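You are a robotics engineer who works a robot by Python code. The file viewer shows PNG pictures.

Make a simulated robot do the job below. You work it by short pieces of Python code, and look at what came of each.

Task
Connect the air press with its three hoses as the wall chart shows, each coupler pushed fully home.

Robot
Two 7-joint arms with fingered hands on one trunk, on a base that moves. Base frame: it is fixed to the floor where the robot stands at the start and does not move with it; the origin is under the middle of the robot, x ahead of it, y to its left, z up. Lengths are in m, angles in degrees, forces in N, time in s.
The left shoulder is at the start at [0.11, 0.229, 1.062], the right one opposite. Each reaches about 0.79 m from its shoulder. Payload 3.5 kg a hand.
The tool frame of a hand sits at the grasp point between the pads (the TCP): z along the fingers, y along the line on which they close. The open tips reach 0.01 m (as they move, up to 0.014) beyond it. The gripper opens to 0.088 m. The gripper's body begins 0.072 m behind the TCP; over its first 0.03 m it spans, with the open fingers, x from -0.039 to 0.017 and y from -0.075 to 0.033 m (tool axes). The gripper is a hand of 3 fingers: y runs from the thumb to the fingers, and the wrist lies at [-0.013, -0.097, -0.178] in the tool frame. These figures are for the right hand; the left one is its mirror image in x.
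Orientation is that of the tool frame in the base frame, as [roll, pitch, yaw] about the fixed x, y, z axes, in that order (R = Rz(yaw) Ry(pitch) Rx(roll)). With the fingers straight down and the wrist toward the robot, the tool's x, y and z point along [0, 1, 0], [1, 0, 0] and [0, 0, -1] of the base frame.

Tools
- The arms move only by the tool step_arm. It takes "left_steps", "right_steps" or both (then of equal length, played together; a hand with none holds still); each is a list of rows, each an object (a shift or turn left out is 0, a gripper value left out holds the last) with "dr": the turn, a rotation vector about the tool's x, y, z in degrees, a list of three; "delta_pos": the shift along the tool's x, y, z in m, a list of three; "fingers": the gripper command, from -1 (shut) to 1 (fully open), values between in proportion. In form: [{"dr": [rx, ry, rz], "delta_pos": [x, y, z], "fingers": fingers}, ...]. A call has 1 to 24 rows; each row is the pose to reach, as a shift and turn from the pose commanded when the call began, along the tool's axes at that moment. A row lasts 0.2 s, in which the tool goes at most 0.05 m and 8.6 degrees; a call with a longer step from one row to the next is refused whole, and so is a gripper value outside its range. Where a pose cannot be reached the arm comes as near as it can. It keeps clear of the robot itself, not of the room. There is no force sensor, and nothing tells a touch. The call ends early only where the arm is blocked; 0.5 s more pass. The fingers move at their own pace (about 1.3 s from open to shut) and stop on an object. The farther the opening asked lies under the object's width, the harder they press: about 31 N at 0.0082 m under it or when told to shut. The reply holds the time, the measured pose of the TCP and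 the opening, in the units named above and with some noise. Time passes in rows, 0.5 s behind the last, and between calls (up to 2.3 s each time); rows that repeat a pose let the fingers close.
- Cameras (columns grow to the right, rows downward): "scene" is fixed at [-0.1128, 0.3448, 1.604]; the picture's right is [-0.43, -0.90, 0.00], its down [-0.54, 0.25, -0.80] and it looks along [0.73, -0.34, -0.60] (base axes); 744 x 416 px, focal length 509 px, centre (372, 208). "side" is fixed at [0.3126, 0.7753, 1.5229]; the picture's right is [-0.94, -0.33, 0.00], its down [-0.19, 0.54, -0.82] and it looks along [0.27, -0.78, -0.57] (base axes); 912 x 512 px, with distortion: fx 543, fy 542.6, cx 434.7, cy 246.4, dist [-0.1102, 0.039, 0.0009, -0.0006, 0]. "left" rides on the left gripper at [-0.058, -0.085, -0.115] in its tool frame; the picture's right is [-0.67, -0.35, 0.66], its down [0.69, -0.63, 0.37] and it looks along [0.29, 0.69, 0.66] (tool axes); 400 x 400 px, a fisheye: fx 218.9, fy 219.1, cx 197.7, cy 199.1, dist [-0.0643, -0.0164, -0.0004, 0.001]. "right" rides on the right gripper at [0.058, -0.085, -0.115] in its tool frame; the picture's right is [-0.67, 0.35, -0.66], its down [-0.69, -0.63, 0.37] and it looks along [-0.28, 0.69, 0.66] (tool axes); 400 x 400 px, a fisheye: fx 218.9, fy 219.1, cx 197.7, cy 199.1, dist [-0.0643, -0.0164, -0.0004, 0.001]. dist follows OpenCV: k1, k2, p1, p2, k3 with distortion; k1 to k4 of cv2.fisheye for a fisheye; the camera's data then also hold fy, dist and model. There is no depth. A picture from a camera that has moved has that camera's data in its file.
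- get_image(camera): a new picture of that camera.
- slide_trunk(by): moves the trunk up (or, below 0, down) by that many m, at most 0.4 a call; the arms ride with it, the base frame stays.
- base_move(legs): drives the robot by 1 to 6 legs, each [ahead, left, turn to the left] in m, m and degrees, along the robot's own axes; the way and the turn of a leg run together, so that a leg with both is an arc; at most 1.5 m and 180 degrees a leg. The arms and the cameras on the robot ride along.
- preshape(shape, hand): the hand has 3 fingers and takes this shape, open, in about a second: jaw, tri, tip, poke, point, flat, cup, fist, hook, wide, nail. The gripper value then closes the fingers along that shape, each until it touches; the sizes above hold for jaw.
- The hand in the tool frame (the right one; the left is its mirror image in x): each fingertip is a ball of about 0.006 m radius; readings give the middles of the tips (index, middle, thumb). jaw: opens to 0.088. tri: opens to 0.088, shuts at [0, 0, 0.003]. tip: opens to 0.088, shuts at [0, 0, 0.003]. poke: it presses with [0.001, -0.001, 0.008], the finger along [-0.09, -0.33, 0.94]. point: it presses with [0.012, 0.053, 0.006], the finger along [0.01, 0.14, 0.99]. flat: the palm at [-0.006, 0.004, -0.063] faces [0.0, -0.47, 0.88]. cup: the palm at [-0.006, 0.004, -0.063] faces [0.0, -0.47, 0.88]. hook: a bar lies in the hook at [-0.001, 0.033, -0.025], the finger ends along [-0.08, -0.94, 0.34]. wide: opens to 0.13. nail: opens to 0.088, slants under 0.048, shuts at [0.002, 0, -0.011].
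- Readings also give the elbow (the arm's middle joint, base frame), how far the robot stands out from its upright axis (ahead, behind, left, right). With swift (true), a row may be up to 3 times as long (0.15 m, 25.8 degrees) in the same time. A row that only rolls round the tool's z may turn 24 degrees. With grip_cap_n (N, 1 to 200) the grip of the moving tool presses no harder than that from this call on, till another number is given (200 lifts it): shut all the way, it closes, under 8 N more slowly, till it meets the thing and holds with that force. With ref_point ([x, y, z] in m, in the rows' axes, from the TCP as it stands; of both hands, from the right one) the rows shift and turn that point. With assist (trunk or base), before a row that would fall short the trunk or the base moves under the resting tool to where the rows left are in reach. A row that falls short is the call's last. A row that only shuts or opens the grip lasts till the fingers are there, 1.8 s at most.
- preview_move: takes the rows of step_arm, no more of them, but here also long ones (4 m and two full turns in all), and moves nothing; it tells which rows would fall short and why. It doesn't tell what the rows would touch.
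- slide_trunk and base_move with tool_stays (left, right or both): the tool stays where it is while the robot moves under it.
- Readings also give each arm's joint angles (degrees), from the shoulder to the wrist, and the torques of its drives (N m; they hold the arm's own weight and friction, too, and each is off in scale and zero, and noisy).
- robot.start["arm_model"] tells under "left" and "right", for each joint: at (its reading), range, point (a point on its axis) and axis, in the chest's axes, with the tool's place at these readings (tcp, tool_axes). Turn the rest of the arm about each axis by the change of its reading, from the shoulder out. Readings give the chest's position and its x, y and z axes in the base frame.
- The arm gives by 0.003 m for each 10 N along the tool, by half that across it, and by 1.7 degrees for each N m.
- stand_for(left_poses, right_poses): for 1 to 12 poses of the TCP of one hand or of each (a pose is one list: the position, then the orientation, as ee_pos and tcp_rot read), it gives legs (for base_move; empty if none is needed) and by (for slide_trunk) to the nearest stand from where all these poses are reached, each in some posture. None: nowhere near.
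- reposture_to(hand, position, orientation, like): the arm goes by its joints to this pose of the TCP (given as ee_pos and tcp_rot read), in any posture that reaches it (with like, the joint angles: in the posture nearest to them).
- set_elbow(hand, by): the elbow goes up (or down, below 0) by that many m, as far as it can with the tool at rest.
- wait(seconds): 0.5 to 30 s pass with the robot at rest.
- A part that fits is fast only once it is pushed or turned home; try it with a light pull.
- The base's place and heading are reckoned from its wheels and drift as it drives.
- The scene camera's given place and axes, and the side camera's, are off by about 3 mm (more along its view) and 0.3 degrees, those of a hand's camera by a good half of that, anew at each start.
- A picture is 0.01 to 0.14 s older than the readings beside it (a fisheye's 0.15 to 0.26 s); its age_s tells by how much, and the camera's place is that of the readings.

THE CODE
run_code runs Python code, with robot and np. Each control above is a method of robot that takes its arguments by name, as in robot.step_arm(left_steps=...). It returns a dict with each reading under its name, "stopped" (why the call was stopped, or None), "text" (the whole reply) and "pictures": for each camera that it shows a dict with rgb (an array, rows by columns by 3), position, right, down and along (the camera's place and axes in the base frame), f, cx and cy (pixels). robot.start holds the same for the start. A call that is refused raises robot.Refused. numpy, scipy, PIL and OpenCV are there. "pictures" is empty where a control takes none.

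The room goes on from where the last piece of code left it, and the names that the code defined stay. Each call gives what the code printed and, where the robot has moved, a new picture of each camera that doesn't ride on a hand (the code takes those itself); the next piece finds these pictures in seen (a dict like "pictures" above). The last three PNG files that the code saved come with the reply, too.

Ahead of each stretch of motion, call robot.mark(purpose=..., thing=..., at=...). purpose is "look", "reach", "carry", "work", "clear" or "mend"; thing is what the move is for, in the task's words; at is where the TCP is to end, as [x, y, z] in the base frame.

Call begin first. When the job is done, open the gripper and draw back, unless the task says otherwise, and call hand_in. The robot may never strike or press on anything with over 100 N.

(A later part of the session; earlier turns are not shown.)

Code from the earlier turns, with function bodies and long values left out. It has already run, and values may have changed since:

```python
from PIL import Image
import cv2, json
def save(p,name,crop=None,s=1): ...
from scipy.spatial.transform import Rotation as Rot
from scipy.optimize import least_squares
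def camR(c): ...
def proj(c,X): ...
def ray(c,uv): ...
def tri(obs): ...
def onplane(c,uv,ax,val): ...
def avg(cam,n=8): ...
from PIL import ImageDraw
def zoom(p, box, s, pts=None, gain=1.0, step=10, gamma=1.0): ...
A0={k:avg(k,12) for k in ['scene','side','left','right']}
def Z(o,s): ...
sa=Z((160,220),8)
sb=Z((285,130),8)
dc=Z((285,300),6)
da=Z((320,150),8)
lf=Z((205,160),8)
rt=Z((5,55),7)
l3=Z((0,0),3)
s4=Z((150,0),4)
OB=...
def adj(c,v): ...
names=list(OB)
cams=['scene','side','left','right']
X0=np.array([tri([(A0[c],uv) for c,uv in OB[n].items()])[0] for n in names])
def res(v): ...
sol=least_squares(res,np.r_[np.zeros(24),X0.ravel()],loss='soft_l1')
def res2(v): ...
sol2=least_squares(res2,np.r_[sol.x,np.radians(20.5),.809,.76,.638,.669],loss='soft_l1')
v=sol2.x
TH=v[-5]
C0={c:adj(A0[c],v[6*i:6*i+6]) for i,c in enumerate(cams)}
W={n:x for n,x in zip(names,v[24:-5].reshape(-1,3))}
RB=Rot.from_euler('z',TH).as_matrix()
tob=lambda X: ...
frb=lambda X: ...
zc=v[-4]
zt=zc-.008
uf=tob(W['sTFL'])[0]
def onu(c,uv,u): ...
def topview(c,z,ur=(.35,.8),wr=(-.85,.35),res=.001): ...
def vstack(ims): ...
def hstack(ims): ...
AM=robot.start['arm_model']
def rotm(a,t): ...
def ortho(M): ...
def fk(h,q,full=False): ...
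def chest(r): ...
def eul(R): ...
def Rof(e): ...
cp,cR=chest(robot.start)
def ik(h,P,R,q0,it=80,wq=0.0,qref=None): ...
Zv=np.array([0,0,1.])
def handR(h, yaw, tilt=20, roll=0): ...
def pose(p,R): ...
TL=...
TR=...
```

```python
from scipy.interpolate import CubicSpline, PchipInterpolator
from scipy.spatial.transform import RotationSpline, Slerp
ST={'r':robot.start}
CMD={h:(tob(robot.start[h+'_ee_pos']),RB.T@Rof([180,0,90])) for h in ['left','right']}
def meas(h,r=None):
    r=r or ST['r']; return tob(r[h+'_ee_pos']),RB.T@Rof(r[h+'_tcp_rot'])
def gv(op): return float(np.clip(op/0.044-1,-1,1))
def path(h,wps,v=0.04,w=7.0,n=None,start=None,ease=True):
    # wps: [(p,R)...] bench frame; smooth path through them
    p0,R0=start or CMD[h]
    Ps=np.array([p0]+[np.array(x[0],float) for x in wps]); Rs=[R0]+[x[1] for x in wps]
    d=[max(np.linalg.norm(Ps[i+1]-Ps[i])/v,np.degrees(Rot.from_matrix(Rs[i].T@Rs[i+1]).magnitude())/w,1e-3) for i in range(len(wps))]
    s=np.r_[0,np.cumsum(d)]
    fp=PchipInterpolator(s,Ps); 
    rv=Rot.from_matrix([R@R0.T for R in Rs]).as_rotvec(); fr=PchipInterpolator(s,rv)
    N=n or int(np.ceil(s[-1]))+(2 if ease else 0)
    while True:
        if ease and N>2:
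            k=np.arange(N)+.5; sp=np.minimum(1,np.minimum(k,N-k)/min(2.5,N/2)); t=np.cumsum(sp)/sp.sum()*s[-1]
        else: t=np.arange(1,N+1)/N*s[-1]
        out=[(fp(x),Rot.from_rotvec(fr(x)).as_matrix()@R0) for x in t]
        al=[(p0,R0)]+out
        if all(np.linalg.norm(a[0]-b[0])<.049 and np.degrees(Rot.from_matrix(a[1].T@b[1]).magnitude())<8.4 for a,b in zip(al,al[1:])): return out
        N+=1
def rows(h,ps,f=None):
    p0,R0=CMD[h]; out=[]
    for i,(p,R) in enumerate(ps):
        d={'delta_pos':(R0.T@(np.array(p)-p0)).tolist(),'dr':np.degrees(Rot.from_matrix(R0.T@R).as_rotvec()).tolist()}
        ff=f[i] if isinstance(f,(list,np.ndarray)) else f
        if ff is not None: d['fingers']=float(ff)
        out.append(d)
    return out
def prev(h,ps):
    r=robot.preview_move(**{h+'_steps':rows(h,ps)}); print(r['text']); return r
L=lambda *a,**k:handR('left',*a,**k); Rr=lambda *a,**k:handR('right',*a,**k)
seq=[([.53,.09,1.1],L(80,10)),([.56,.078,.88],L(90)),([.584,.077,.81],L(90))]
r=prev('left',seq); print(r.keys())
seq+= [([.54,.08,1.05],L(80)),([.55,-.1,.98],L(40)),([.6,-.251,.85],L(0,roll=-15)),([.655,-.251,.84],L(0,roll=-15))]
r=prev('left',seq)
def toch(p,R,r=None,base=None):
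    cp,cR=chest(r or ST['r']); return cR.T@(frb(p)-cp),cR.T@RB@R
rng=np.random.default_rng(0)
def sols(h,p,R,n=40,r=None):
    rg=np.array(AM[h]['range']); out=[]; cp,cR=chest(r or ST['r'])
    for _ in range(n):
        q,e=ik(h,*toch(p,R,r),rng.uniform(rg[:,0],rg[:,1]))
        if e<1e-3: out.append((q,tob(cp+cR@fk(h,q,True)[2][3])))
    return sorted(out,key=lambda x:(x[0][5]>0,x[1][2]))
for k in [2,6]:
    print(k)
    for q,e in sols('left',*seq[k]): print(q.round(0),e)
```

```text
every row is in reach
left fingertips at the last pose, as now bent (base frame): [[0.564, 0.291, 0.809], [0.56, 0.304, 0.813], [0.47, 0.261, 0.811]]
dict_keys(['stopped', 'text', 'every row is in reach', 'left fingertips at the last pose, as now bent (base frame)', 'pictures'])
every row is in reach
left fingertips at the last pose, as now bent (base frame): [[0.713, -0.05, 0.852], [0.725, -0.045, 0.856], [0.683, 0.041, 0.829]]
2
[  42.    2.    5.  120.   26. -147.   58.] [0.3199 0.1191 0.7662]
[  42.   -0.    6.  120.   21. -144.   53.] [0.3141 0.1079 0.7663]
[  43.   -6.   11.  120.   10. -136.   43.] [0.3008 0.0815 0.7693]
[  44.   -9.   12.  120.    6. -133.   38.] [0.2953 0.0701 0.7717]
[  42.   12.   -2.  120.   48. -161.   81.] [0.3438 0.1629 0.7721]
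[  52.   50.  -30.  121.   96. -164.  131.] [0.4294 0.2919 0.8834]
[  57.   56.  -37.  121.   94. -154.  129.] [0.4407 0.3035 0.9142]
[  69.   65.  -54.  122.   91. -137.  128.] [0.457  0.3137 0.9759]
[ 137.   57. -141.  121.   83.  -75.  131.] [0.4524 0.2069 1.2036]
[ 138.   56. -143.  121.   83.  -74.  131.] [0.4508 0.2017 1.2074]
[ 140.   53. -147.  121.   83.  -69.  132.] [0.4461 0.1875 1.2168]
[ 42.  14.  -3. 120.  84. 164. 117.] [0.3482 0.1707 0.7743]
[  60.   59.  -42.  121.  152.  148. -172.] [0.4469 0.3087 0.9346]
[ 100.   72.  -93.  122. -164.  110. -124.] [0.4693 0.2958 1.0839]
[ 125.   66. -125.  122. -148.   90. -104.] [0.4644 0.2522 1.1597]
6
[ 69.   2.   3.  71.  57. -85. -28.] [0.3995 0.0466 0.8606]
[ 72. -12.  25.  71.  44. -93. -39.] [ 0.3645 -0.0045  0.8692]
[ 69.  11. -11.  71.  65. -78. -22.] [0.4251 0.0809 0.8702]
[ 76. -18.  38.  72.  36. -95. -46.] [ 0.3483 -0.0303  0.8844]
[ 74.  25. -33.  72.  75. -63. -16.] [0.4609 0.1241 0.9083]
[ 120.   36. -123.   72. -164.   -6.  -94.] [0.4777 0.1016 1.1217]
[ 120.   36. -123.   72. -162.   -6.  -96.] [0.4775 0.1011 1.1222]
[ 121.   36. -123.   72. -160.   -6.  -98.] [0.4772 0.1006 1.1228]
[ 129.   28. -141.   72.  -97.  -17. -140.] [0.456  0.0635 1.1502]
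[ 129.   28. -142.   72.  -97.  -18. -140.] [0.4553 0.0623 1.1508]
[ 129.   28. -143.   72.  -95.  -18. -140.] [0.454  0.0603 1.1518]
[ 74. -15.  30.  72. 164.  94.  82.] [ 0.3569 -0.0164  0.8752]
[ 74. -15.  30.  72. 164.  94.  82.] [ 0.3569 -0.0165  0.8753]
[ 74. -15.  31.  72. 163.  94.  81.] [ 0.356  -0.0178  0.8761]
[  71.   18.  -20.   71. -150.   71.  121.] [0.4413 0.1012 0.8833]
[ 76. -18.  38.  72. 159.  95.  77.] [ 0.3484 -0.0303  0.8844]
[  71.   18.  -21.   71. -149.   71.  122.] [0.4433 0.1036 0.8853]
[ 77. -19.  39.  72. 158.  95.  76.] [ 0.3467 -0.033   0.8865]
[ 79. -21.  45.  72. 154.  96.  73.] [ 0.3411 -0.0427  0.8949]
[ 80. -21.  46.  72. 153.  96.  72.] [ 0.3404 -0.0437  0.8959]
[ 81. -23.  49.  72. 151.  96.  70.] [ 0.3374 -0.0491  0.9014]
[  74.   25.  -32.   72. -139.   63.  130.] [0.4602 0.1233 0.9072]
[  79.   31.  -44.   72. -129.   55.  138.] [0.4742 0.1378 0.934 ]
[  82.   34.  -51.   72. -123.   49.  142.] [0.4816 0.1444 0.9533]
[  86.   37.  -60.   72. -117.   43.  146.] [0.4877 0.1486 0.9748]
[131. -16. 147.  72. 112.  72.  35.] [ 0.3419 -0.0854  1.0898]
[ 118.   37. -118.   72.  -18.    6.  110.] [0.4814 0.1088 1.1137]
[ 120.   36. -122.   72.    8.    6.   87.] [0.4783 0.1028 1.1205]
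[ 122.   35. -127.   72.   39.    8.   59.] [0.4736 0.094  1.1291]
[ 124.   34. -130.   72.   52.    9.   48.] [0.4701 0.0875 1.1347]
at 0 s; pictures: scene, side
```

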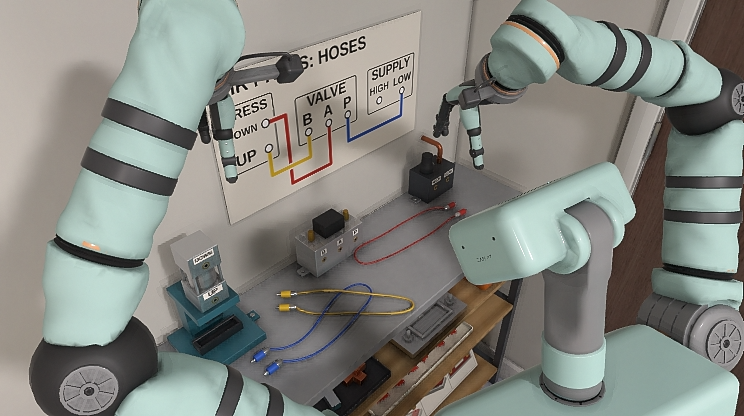

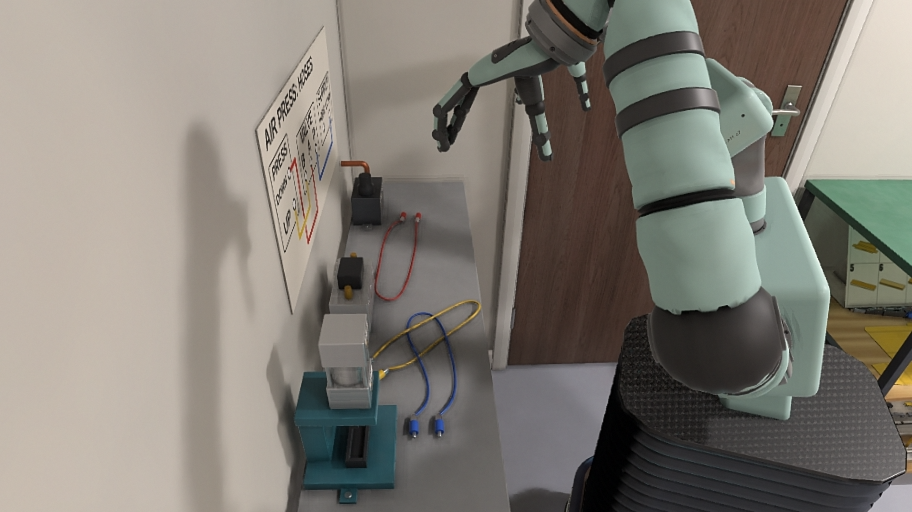

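```python
LOG=[]
def report(r,hs=('left','right')):
    ST['r']=r
    if r.get('stopped'): print('STOPPED',r['stopped'])
    for h in hs:
        p,R=meas(h,r); pc,Rc=CMD[h]
        print(h,'t',r['t'],'tcp',p,'err mm',((p-pc)*1000).round(1),'rot err',np.degrees(Rot.from_matrix(R@Rc.T).as_rotvec()).round(1),'open',r[h+'_opening'],'\n  q',r[h+'_joint angles'],'elbow',tob(r[h+'_elbow']).round(3),'tq',r[h+'_joint torques'],'\n  tips',r[h+'_fingertips'])
def go(h,ps,f=None,verbose=True,**kw):
    for i in range(0,len(ps),24):
        ff=f[i:i+24] if isinstance(f,(list,np.ndarray)) else f
        r=robot.step_arm(**{h+'_steps':rows(h,ps[i:i+24],ff)},**kw)
        CMD[h]=(np.array(ps[i:i+24][-1][0],float),ps[i:i+24][-1][1]); ST['r']=r
        if r['stopped']: print(r['text']); break
    if verbose: report(r,[h])
    return r
def mark(purpose,thing,p): robot.mark(purpose=purpose,thing=thing,at=[float(x) for x in frb(p)])
SH={}
def shot(name,cam,n=6):
    p=avg(cam,n); p['r']=ST['r']; p['cam']=cam; p['cmd']=dict(CMD); SH[name]=p; return p
mark('reach','blue hose coupler',[.584,.077,.81])
ps=path('left',[([.515,.105,1.15],L(76,7)),([.545,.08,.93],L(90))])
n=len(ps); print(n)
r=go('left',ps,list(np.linspace(1,gv(.028),n+1)[1:]))
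print(r['text'])
p=shot('l1','left'); print({k:v for k,v in p.items() if k not in('rgb','r','cmd')})
save(p,'a.png',None,3)
```

```text
12
left t 3.5 tcp [0.5429 0.0802 0.9318] err mm [-2.1  0.2  1.8] rot err [0.1 0.1 0. ] open 0.0259 
  q [123.4, 79.5, -95.4, 131.7, 112.9, -120.5, 130.7] elbow [0.434 0.312 1.165] tq [8.82, 0.48, 4.97, -1.62, -0.36, -0.13, 0.03] 
  tips [[-0.0052, 0.0186, 0.003], [0.0087, 0.0206, 0.0037], [-0.0001, -0.021, 0.0034]]
t: 3.5
left_ee_pos: [0.4795, 0.267, 0.9318]
left_tcp_rot: [-179.9, -20.1, 110.7]
left_opening: 0.0259
left_shape: jaw
left_fingertips: [[-0.0052, 0.0186, 0.003], [0.0087, 0.0206, 0.0037], [-0.0001, -0.021, 0.0034]]
left_joint angles: [123.4, 79.5, -95.4, 131.7, 112.9, -120.5, 130.7]
left_joint torques: [8.82, 0.48, 4.97, -1.62, -0.36, -0.13, 0.03]
left_elbow: [0.2959, 0.4449, 1.1652]
right_ee_pos: [0.4033, -0.0295, 1.2399]
right_tcp_rot: [-179.8, 0.0, 90.0]
right_opening: 0.0875
right_shape: jaw
right_fingertips: [[0.0049, 0.0497, 0.0012], [-0.0091, 0.0503, 0.0029], [0.0005, -0.0498, 0.0018]]
right_joint angles: [164.6, 54.1, -83.7, 92.5, -109.3, 121.7, -147.7]
right_joint torques: [7.69, 2.74, 2.48, -3.72, -0.43, -0.32, 0.11]
right_elbow: [0.2542, -0.3056, 1.3184]
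left joints allow a turn about the tool's z of: [120.0, -50.0]
trunk travel left (down, up): [-0.125, 0.33]
robot x, y, heading: [-0.0029, 0.0026, 0.2]
stands out: [0.53, 0.238, 0.519, 0.364]
chest position: [0.0596, 0.001, 1.038]
chest axes: [[0.9585, -0.0002, -0.285], [0.0, 1.0, -0.0007], [0.285, 0.0007, 0.9585]]
{'position': array([0.4334, 0.1496, 1.022 ]), 'right': array([-0.1833, -0.5036, -0.8443]), 'down': array([-0.8612,  0.4965, -0.1092]), 'along': array([ 0.474 ,  0.7071, -0.5247]), 'f': 218.9, 'cx': 197.7, 'cy': 199.1, 'fy': 219.1, 'dist': array([-0.0643, -0.0164, -0.0004,  0.001 ]), 'model': 'fisheye', 'age_s': 0.225, 'sd': array([0., 0., 0.]), 'cam': 'left'}
at 4 s; pictures: scene, side, a.png
```

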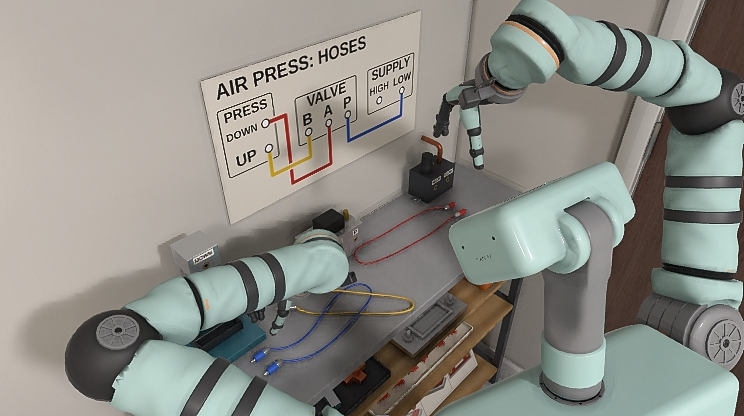

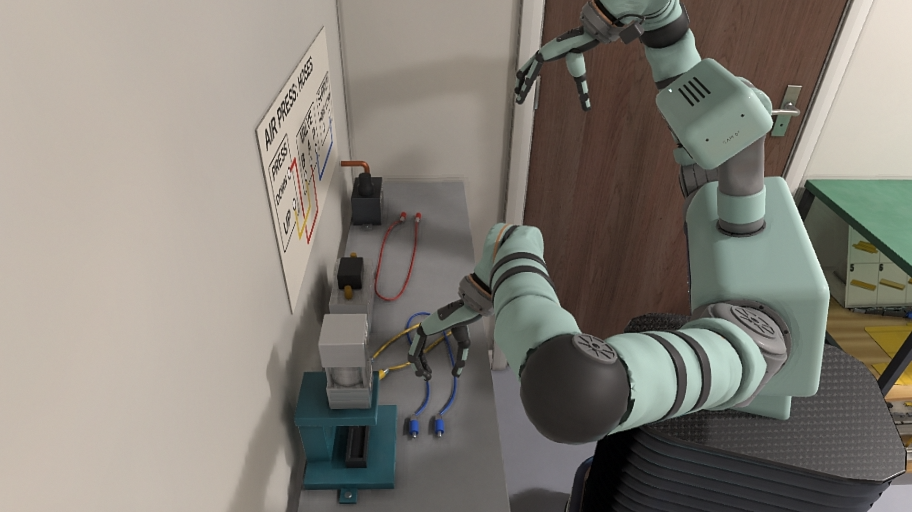

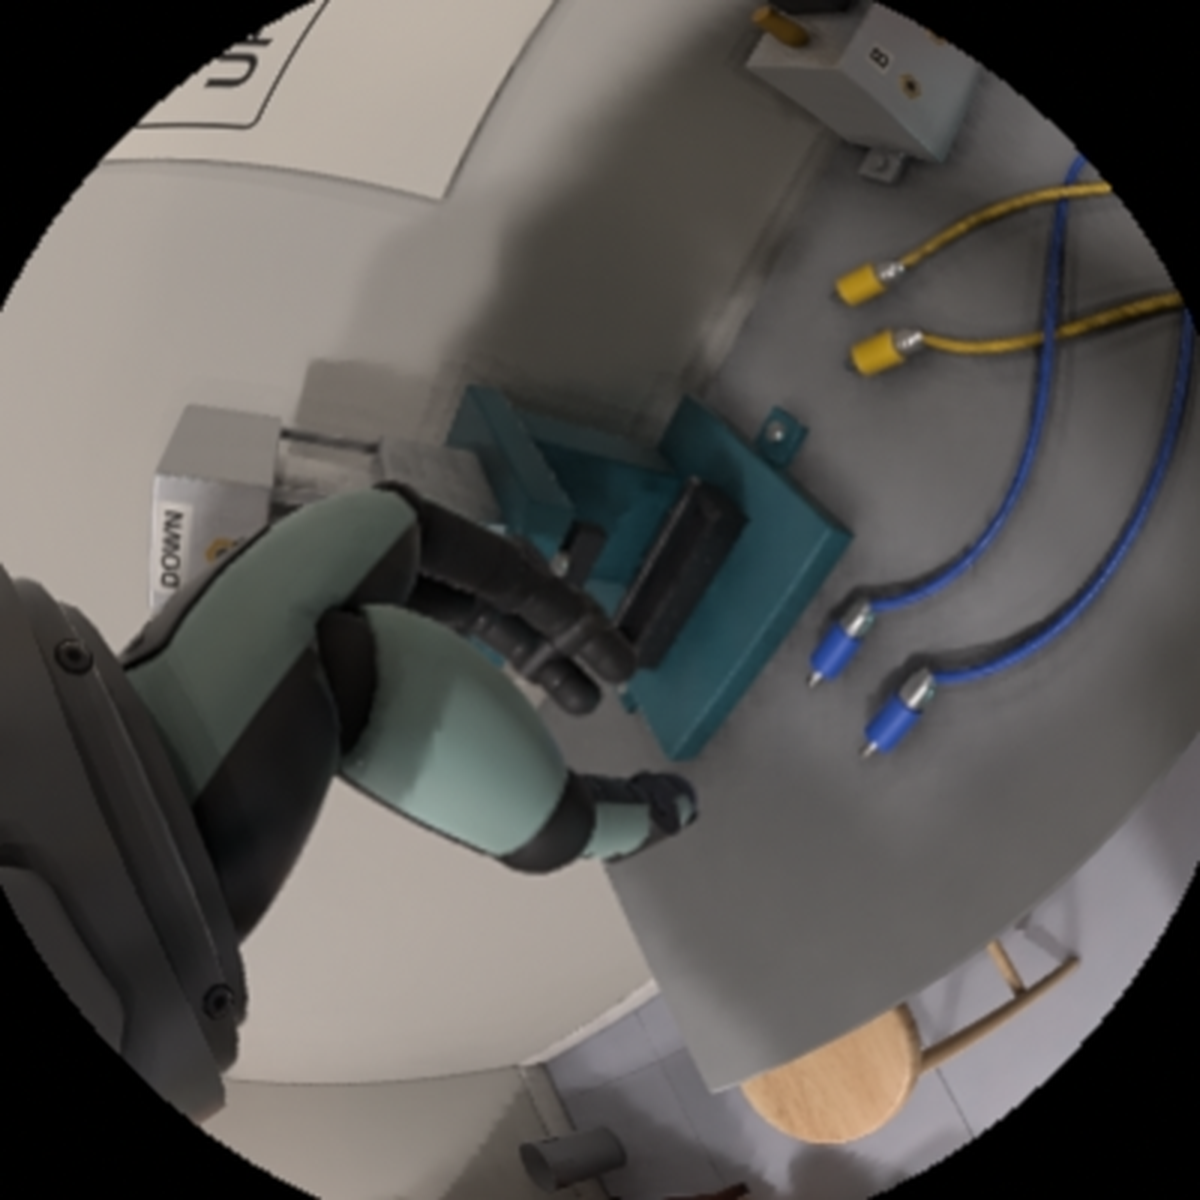

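```python
p=SH['l1']
for q,r_ in [(A0['left'],robot.start),(p,ST['r'])]:
    Rt=Rof(r_['left_tcp_rot']); print(Rt.T@(q['position']-r_['left_ee_pos']), (camR(q)@Rt).ravel())
cp,cR=chest(ST['r']); P,R=fk('left',ST['r']['left_joint angles']); print(Rt.T@(cp+cR@P-ST['r']['left_ee_pos']))
pts=proj(p,np.array([W[k] for k in ['B1','B2','Y1','Y2','boltR','pbFR','pbFL','B','vTFL','vTBL','DOWN']]))-.5
tp=proj(p,np.array(ST['r']['left_fingertips'])@Rt.T+ST['r']['left_ee_pos'])-.5
a=np.array([np.cos(np.radians(20)),0,np.sin(np.radians(20))])
ax=proj(p,np.array([a*s+[0,0,.003] for s in (-.017,-.004,.017,.027)])@Rt.T+ST['r']['left_ee_pos'])-.5
zoom(p,(165,165,335,290),9,np.r_[pts,tp,ax],gamma=.7).save('a.png')
zoom(p,(235,0,335,160),9,pts,gamma=.7).save('b.png')
s=shot('s1','side')
zoom(s,(340,260,520,450),7,gamma=.8).save('c.png')
```

```text
[-0.0578 -0.0851 -0.1157] [-0.6709 -0.3467  0.6555  0.684  -0.6306  0.3667  0.2862  0.6944  0.6602]
[-0.0568 -0.0848 -0.1167] [-0.6717 -0.3483  0.6538  0.6845 -0.6295  0.3678  0.2835  0.6946  0.6612]
[ 0.0015 -0.0026 -0.0033]
at 4 s; pictures: a.png, b.png, c.png
```

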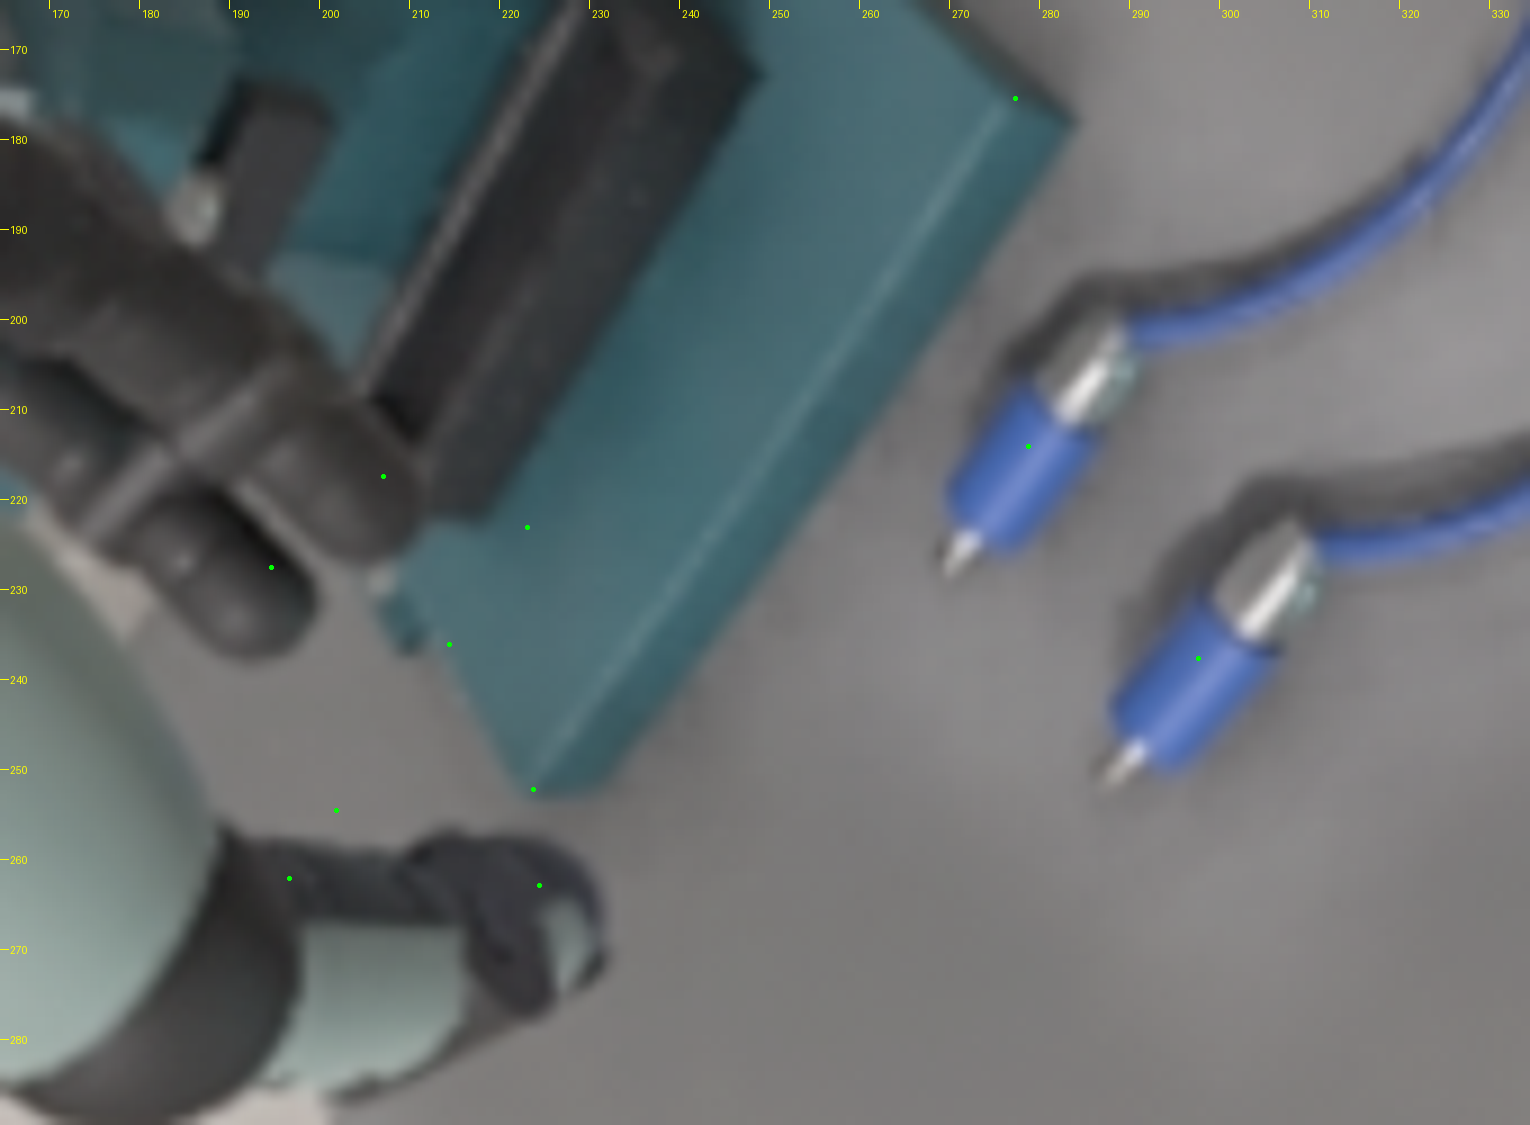

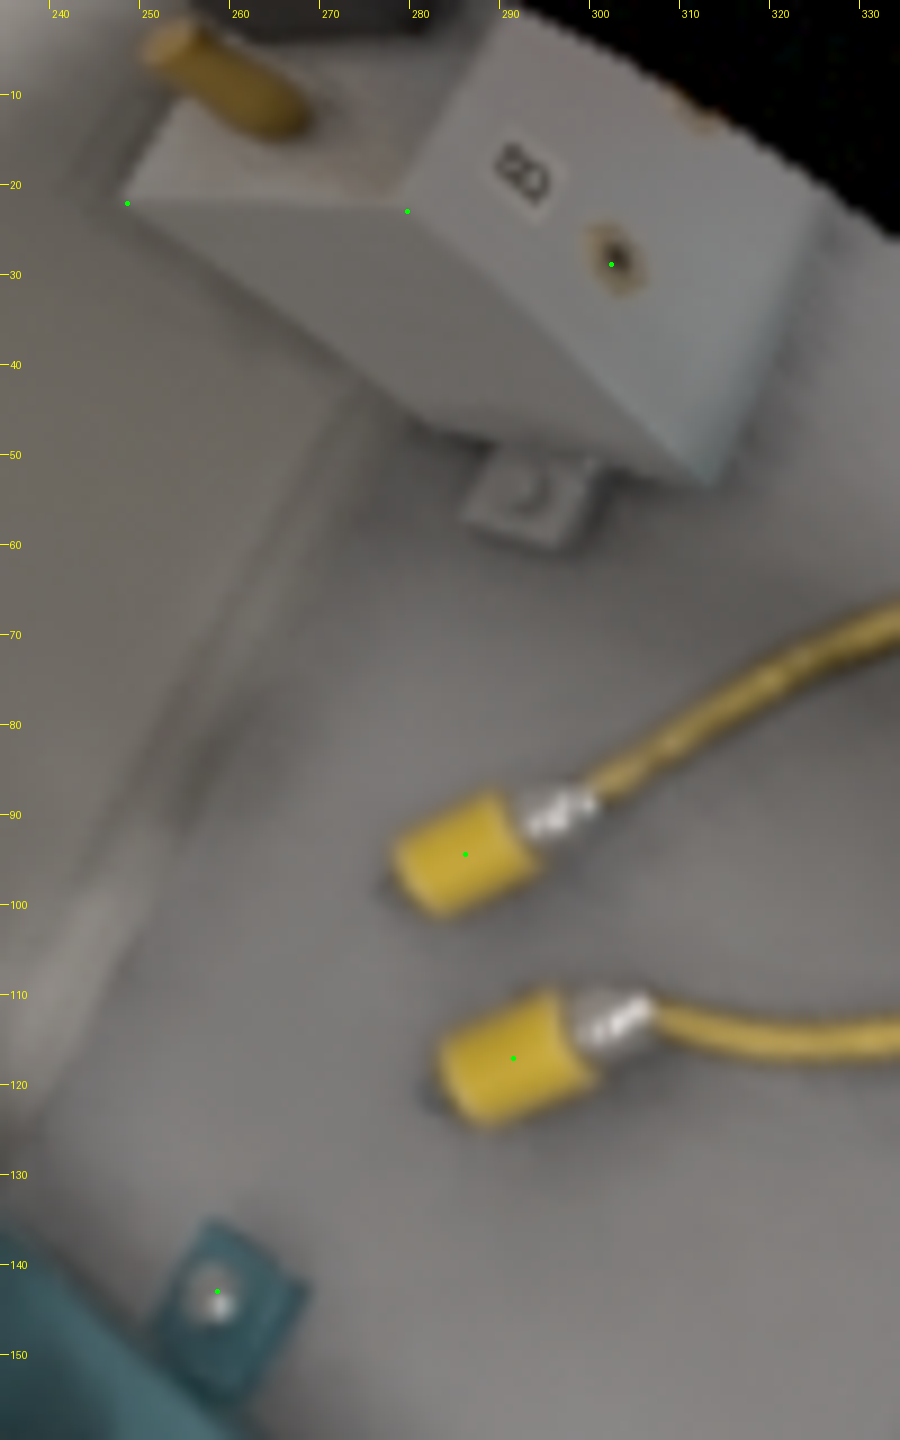

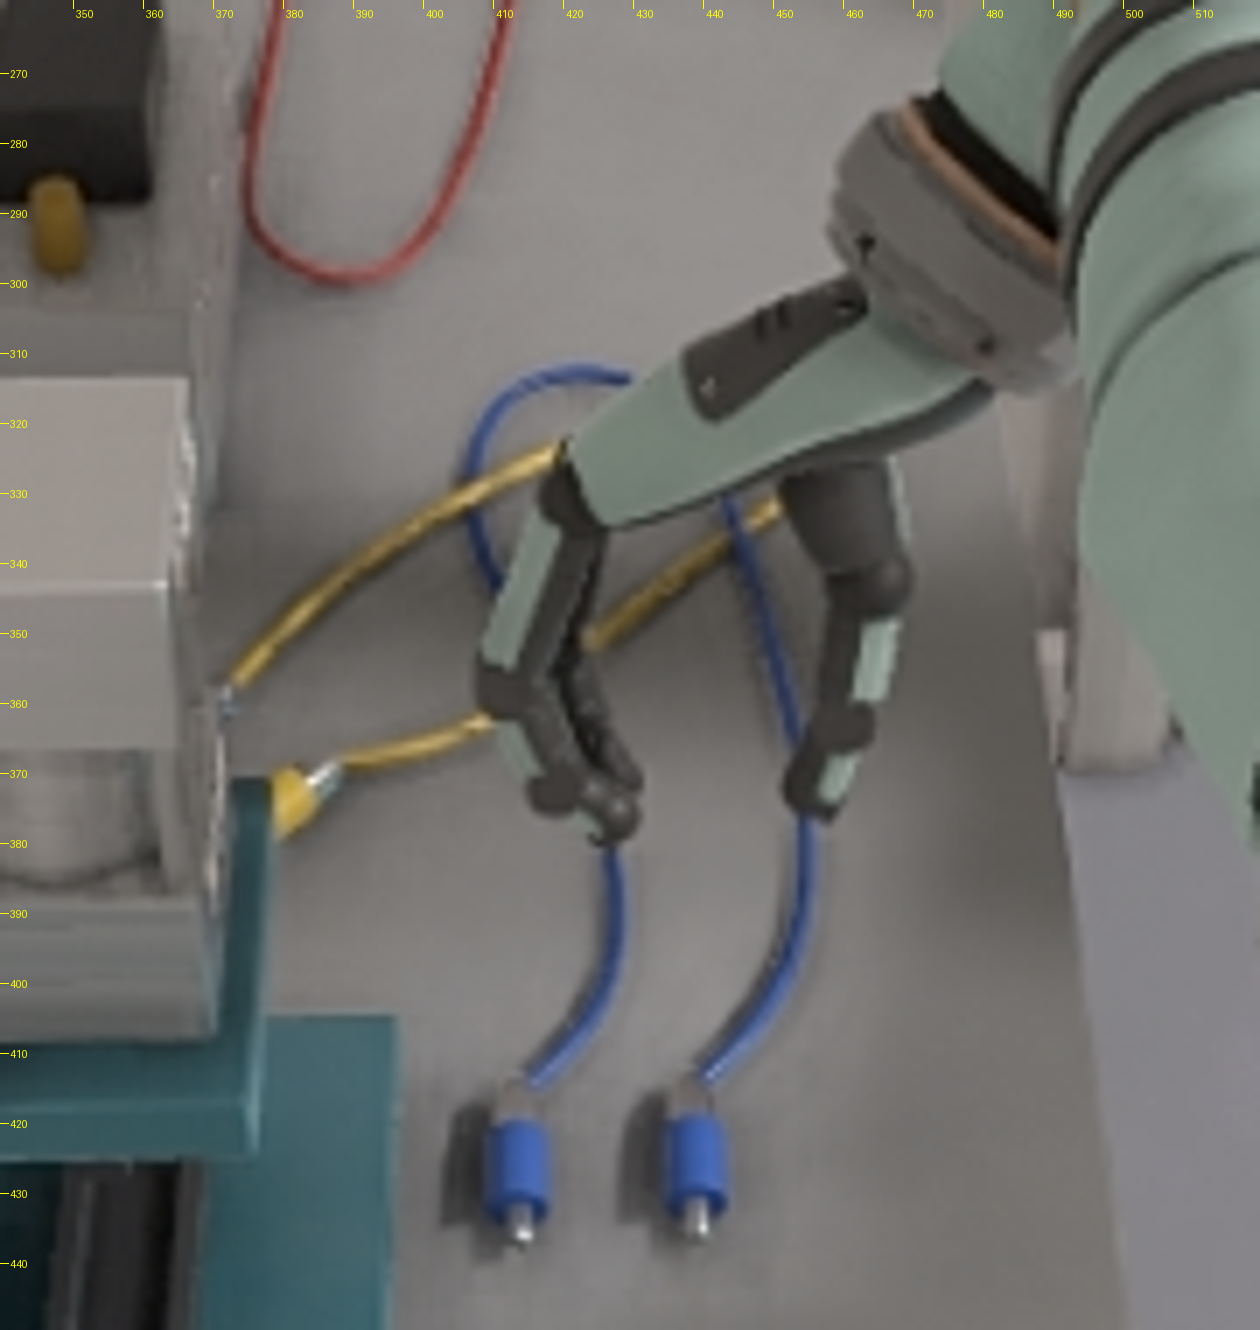

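```python
for c in A0: SH['0'+c]=dict(A0[c],r=robot.start,cam=c)
OBS={}   # landmark -> {shot: (uv, sigma)}
for n,d in OB.items():
    if n in('Y1','Y2','B1','B2','R1','R2'): continue
    OBS[n]={'0'+c:(uv,.5) for c,uv in d.items()}
def add(n,s,uv,sg=.4): OBS.setdefault(n,{})[s]=(np.array(uv,float),sg)
za=Z((165,165),9); zb=Z((235,0),9); zc_=Z((340,260),7)
for n,uv in dict(pbFR=za(1013,100),pbbFR=za(1078,120),pbFL=za(525,792),B=zb(616,259),vTFL=zb(400,204),vTBL=zb(117,200),vBFL=zb(711,490),boltR=zb(211,1292),vbolt=zb(527,491)).items(): add(n,'l1',uv)
add('vBFL','0scene',sb(262,1180)); add('vbolt','0scene',sb(143,1132),.6); add('pbbFR','0scene',sa(853,945)); add('pbbFL','0side',dc(654,1132))
add('HIGH','0scene',sb(1205,459)); add('LOW','0scene',sb(1299,396))
TIPS=[('l1','left',0,za(368,515),1.),('l1','left',1,za(262,607),1.),('s1','left',1,zc_(610,815),1.),('s1','left',2,zc_(812,788),1.)]
NOM={'left':np.array([-.058,-.085,-.115]),'right':np.array([.058,-.085,-.115])}
CT={h:camR(A0[h])@Rof(robot.start[h+'_tcp_rot']) for h in NOM}
CP={h:Rof(robot.start[h+'_tcp_rot']).T@(A0[h]['position']-robot.start[h+'_ee_pos']) for h in NOM}
def bcam(c):  # camera in bench frame
    d=dict(c); d['position']=tob(c['position']); M=camR(c)@RB; d['right'],d['down'],d['along']=M; return d
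def mkcam(c,pos,M):
    d={k:c[k] for k in('f','fy','cx','cy','dist','model','rgb') if k in c}; d['position']=pos; d['right'],d['down'],d['along']=M; return d
rv=lambda v:Rot.from_rotvec(v).as_matrix()
EPOCH={}  # shot -> base epoch
EQ={2:[('A','B','P','HIGH','LOW'),('cB','cA','cP','cHIGH'),('pTBL','pTBR','pTFL','pTFR'),('sTFL','sTFR','sTBL'),('sBFL','sBBL','vBFL','pbbFR','pbbFL'),('boltL','boltR'),('brL','brR'),('pbFL','pbFR'),('vTFL','vTBL')],
    1:[('DOWN','UP'),('cDOWN','cUP'),('sTFL','sBFL','sTBL','sBBL'),('vTFL','vTBL','vBFL'),('pbFR','pbbFR'),('pbFL','pbbFL'),('pTFL','pTBL'),('pTFR','pTBR')],
    0:[('cDOWN','cUP','cB','cA','cP','cHIGH'),('DOWN','UP'),('pTFL','pTFR'),('A','B','P'),('vTFL','vBFL'),('sTFL','sBFL','sTFR'),('HIGH','LOW'),('boltL','boltR'),('pbFL','pbFR','pbbFR','pbbFL'),('brL','brR')]}
SOFT=[(0,'DOWN','pTFL',.0007),(0,'A','vTFL',.0007),(0,'LOW','sTFL',.0007)]
M={n:tob(x) for n,x in W.items()}
M.update(pbbFR=np.array([.612,.048,.8]),pbbFL=np.array([.612,.186,.8]),vBFL=np.array([.669,-.133,.8]),vbolt=np.array([.7,-.12,.805]))
PAR={}
def toolcam(s,par=None):
    # returns corrected camera (bench frame) and corrected tool pose
    par=par or PAR; c=SH[s]; b=bcam(c); g=lambda k:par.get(k,np.zeros(6))
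    if c['cam'] in('scene','side'):
        v=g(c['cam']); return mkcam(c,b['position']+v[:3],camR(b)@rv(v[3:]).T),None
    h=c['cam']; Rt=camR(b).T@CT[h]; pt=b['position']-Rt@CP[h]
    v=g('shot'+s); pt=pt+v[:3]; Rt=rv(v[3:])@Rt
    e=EPOCH.get(s,0)
    if e: v=g('ep%d'%e); pt=rv(v[3:])@pt+v[:3]; Rt=rv(v[3:])@Rt
    v=g(h); return mkcam(c,pt+Rt@(CP[h]+v[:3]),CT[h]@rv(v[3:]).T@Rt.T),(pt,Rt)
def BA(show=True):
    global PAR,DTH
    lm=list(OBS); shots=sorted({s for d in OBS.values() for s in d}|{t[0] for t in TIPS})
    keys={'scene':(.003,.3),'side':(.003,.3),'left':(.002,.2),'right':(.002,.2)}
    for s in shots:
        if SH[s]['cam'] in NOM: keys['shot'+s]=(.0004,.08)
        if EPOCH.get(s,0): keys['ep%d'%EPOCH[s]]=(np.array([.02,.02,.001]),np.array([.1,.1,2]))
    ks=list(keys); nk=6*len(ks); li={n:i for i,n in enumerate(lm)}
    by={s:([li[n] for n in lm if s in OBS[n]],np.array([OBS[n][s][0] for n in lm if s in OBS[n]]),np.array([OBS[n][s][1] for n in lm if s in OBS[n]])) for s in shots}
    def f(v):
        par={k:v[6*i:6*i+6] for i,k in enumerate(ks)}; X=v[nk:-1].reshape(-1,3); r=[]
        C={s:toolcam(s,par) for s in shots}
        for s,(ii,uv,sg) in by.items():
            if len(ii): r.append(((proj(C[s][0],X[ii])-uv)/sg[:,None]).ravel())
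        for s,h,i,uv,sg in TIPS:
            pt,Rt=C[s][1] or meas(h,SH[s]['r']); r.append((proj(C[s][0],pt+Rt@np.array(SH[s]['r'][h+'_fingertips'][i]))[0]-uv)/sg)
        for k in ks: r.append(par[k][:3]/keys[k][0]); r.append(par[k][3:]/np.radians(keys[k][1]))
        Y=X@rv([0,0,v[-1]]); e=[]
        for ax,gs in EQ.items():
            for g in gs:
                g=[n for n in g if n in li]; e+=[(Y[li[n],ax]-Y[li[g[0]],ax])/.0002 for n in g[1:]]
        e+=[(Y[li[a],ax]-Y[li[b],ax])/sg for ax,a,b,sg in SOFT]
        return np.concatenate(r+[e])
    v0=np.r_[np.concatenate([PAR.get(k,np.zeros(6)) for k in ks]),np.ravel([M[n] for n in lm]),0]
    so=least_squares(f,v0,loss='soft_l1',f_scale=2,x_scale=.001,max_nfev=25); v=so.x
    PAR={k:v[6*i:6*i+6] for i,k in enumerate(ks)}; DTH=v[-1]
    for n,x in zip(lm,v[nk:-1].reshape(-1,3)): M[n]=x
    if show:
        print('cost',so.cost,'dth',np.degrees(DTH))
        for k in ks: print(k,(PAR[k][:3]*1000).round(1),np.degrees(PAR[k][3:]).round(2))
        for n in lm:
            er={s:(proj(toolcam(s)[0],M[n])[0]-o[0]).round(1).tolist() for s,o in OBS[n].items()}
            bad={s:e for s,e in er.items() if max(map(abs,e))>.7}
            if bad or n in('A','B','P','LOW','UP','DOWN','vBFL','pbFR'): print(n,M[n],bad)
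        for s,h,i,uv,sg in TIPS:
            c,t=toolcam(s); pt,Rt=t or meas(h,SH[s]['r']); print('tip',s,i,(proj(c,pt+Rt@np.array(SH[s]['r'][h+'_fingertips'][i]))[0]-uv).round(1))
import time; t0=time.time(); BA(); print(time.time()-t0)
```

```text
cost 24.74609621852241 dth -0.039768186051951586
scene [-0.7  1.7 -0.5] [0.16 0.02 0.11]
side [1.6 0.4 2.3] [0.11 0.08 0.16]
left [-1.2  3.4  1.3] [-0.03  0.04  0.04]
right [-0.1 -0.5 -1.6] [-0.02  0.1   0.05]
shot0left [ 0.   0.  -0.1] [ 0.01 -0.03 -0.  ]
shot0right [-0.   0.   0.1] [ 0.02 -0.01 -0.01]
shotl1 [-0.2  0.1 -0.1] [-0.01  0.02  0.02]
pTBL [0.6974 0.1418 1.052 ] {'0left': [0.9, 0.4]}
DOWN [0.6417 0.1154 1.0237] {}
UP [0.6417 0.1154 0.9412] {}
pbFR [0.6141 0.047  0.8165] {}
pbFL [0.6142 0.1854 0.8165] {'0left': [-0.8, -0.2]}
B [ 0.6705 -0.1559  0.8395] {}
A [ 0.6704 -0.2033  0.8395] {}
P [ 0.6704 -0.2518  0.8395] {}
sTFL [ 0.6703 -0.5189  0.8787] {'0scene': [1.2, 1.0]}
vBFL [ 0.6702 -0.1329  0.8013] {}
LOW [ 0.6701 -0.5987  0.8395] {}
tip l1 0 [ 0.1 -0.7]
tip l1 1 [-0.7 -0.9]
tip s1 1 [0.8 0.7]
tip s1 2 [0.7 0.9]
5.176451683044434
at 4 s; pictures: none, as the robot has not moved
```

```python
from scipy.ndimage import gaussian_filter, map_coordinates, minimum_filter, maximum_filter
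def rays(c,U,V):
    f=c['f']; fy=c.get('fy',f); m=c.get('model'); x=(U-c['cx'])/f; y=(V-c['cy'])/fy
    if m=='fisheye':
        td=np.hypot(x,y)+1e-12; th=td.copy(); k=c['dist']
        for _ in range(25): th=td/(1+k[0]*th**2+k[1]*th**4+k[2]*th**6+k[3]*th**8)
        d=np.stack([x/td*np.sin(th),y/td*np.sin(th),np.cos(th)],-1)
    else:
        if m=='radial':
            k1,k2,p1,p2,k3=c['dist']; x0,y0=x,y
            for _ in range(25):
                r2=x*x+y*y; dd=1+k1*r2+k2*r2**2+k3*r2**3
                x,y=(x0-2*p1*x*y-p2*(r2+2*x*x))/dd,(y0-p1*(r2+2*y*y)-2*p2*x*y)/dd
        d=np.stack([x,y,np.ones_like(x)],-1); d/=np.linalg.norm(d,axis=-1,keepdims=True)
    return d@camR(c)
def hitcyl(o,D,p,a,s0,s1,r):
    oc=o-p; oa=oc@a; Da=D@a; op=oc-oa*a; Dp=D-Da[...,None]*a
    A=(Dp*Dp).sum(-1); B=Dp@op; C=op@op-r*r; di=B*B-A*C; sq=np.sqrt(np.maximum(di,0))
    t0=(-B-sq)/A; t1=(-B+sq)/A; ta=(s0-oa)/Da; tb=(s1-oa)/Da
    lo=np.maximum(t0,np.minimum(ta,tb)); hi=np.minimum(t1,np.maximum(ta,tb))
    return np.where((di>0)&(lo<hi),lo,np.inf)
DIM=dict(rs=.0078,Ls=.021,rn=.003,Ln=.010,rt=.0058,Lt=.011)
def axis(yaw,pit=0): y,t=np.radians([yaw,pit]); return np.array([np.cos(y)*np.cos(t),np.sin(y)*np.cos(t),np.sin(t)])
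def chroma(rgb,col):
    a=rgb.astype(float); R,G,B=a[...,0],a[...,1],a[...,2]
    return {'blue':B-(R+G)/2,'yellow':(R+G)/2-B,'red':R-(G+B)/2}[col]
class View:
    def __init__(s,c,p,col,ss=5,rad=.028,blur=.8,mask=None):
        q=proj(c,p)[0]; w=int(rad/np.linalg.norm(p-c['position'])*c['f'])+3
        s.c=c; s.x0,s.y0=int(q[0])-w,int(q[1])-w; s.n=2*w; s.ss=ss; s.blur=blur
        g=(np.arange(s.n*ss)+.5)/ss; U,V=np.meshgrid(s.x0+g,s.y0+g); s.D=rays(c,U,V)
        s.ch=chroma(c['rgb'],col)[s.y0:s.y0+s.n,s.x0:s.x0+s.n]; s.w=np.ones((s.n,s.n)) if mask is None else mask[s.y0:s.y0+s.n,s.x0:s.x0+s.n].astype(float)
    def render(s,p,a,d):
        o=s.c['position']; h=d['Ls']/2
        ts=hitcyl(o,s.D,p,a,-h,h,d['rs']); to=np.minimum(hitcyl(o,s.D,p,a,h,h+d['Ln'],d['rn']),hitcyl(o,s.D,p,a,-h-d['Lt'],-h,d['rt']))
        m=(ts<to).astype(float).reshape(s.n,s.ss,s.n,s.ss).mean((1,3)); return gaussian_filter(m,s.blur)
    def prep(s,p,a,d):
        m=s.render(p,a,d); ins=m>.9; near=maximum_filter(m,5)>.5
        bg=np.median(s.ch[(m<.02)&(maximum_filter(m,9)>.5)&(s.w>0)])
        k=ins*s.w; fg=gaussian_filter((s.ch-bg)*k,2)/np.maximum(gaussian_filter(k*1.,2),1e-9)
        s.t=np.clip((s.ch-bg)/np.maximum(fg,10),-.2,1.2); s.W=near*s.w
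    def res(s,p,a,d): return ((s.render(p,a,d)-s.t)*s.W).ravel()
def outline(c,p,a,d=None):
    d=d or DIM; e1=np.cross(a,Zv); e1/=np.linalg.norm(e1); e2=np.cross(a,e1); h=d['Ls']/2; t=np.linspace(0,2*np.pi,40)
    out=[]
    for s0,s1,r in [(-h,h,d['rs']),(h,h+d['Ln'],d['rn']),(-h-d['Lt'],-h,d['rt'])]:
        q=np.vstack([proj(c,p+a*s+r*(np.outer(np.cos(t),e1)+np.outer(np.sin(t),e2))) for s in(s0,s1)])
        out.append(cv2.convexHull(q.astype('f4'))[:,0])
    return out
def show(c,ctr,half,s,coup=(),pts=(),gamma=.75,circ=()):
    q=proj(c,ctr)[0]; x0,y0=int(q[0]-half),int(q[1]-half)
    im=zoom(c,(x0,y0,x0+2*half,y0+2*half),s,gamma=gamma); d=ImageDraw.Draw(im); T=lambda u:[((x-x0)*s,(y-y0)*s) for x,y in u]
    for p,a in coup:
        for o in outline(c,p,a): u=T(o); d.line(u+u[:1],fill=(0,255,0))
    for X in pts:
        (u,v),=T(proj(c,X)); d.ellipse([u-2,v-2,u+2,v+2],fill=(255,0,255))
    for X,r in circ:
        t=np.linspace(0,2*np.pi,40); d.line(T(proj(c,X+r*np.stack([0*t,np.cos(t),np.sin(t)],1))),fill=(0,255,255))
    print('origin',(x0,y0),'scale',s); return im
def gn(f,x,st,it=8,pre=None):
    x=np.array(x,float); st=np.array(st,float)
    for i in range(it):
        if pre and i%2==0: pre(x)
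        r=f(x); J=np.stack([(f(x+np.eye(len(x))[k]*st[k])-f(x-np.eye(len(x))[k]*st[k]))/2 for k in range(len(x))],1)
        w=1/np.sqrt(1+(r/.25)**2); Jw=J*w[:,None]; dx=-np.linalg.solve(Jw.T@Jw+1e-4*np.eye(len(x)),Jw.T@(r*w)); x+=np.clip(dx,-6,6)*st
    return x,np.sqrt(np.diag(np.linalg.inv(Jw.T@Jw+1e-9*np.eye(len(x))))*(r[r!=0]**2).mean())*st
ini={'B1':(.586,.0835,90,'blue'),'B2':(.546,.0835,90,'blue'),'Y1':(.676,-.049,46,'yellow'),'Y2':(.648,-.023,46,'yellow')}
VW={k:[View(toolcam(s)[0],np.array([v[0],v[1],.808]),v[3]) for s in (['l1','0scene','0side'] if k[0]=='B' else ['l1','0scene'])] for k,v in ini.items()}
def unpack(x):
    d=dict(DIM,rs=x[0],Ls=x[1],rt=x[2]); return d,{k:(np.array([x[4+3*i],x[5+3*i],x[3]]),axis(x[6+3*i])) for i,k in enumerate(ini)}
def ff(x):
    d,Q=unpack(x); return np.concatenate([v.res(*Q[k],d) for k in ini for v in VW[k]])
def pre(x):
    d,Q=unpack(x); [v.prep(*Q[k],d) for k in ini for v in VW[k]]
x,sd=gn(ff,[.0078,.021,.0058,.808]+[y for v in ini.values() for y in v[:3]],[.0002,.0003,.0002,.0002]+[.0002,.0002,1]*4,8,pre); print(x,sd)
d,Q=unpack(x); DIM.update(d)
c=toolcam('l1')[0]
hstack([show(c,(Q['B1'][0]+Q['B2'][0])/2,36,11,[Q['B1'],Q['B2']]),show(c,(Q['Y1'][0]+Q['Y2'][0])/2,30,13,[Q['Y1'],Q['Y2']])]).save('a.png')
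hstack([show(toolcam(s)[0],(Q['B1'][0]+Q['B2'][0])/2,24,16,[Q['B1'],Q['B2']]) for s in['0scene','0side']]).save('b.png')
```

```text
[ 0.0066  0.0199  0.0056  0.8071  0.5853  0.0844 90.3529  0.5453  0.0838 90.598   0.6755 -0.0498 47.6702  0.6475 -0.0242 47.8438] [0.     0.     0.0001 0.     0.     0.     0.21   0.     0.     0.201  0.0001 0.     0.3908 0.     0.     0.3212]
origin (252, 192) scale 11
origin (260, 75) scale 13
origin (241, 338) scale 16
origin (403, 403) scale 16
at 4 s; pictures: a.png, b.png
```

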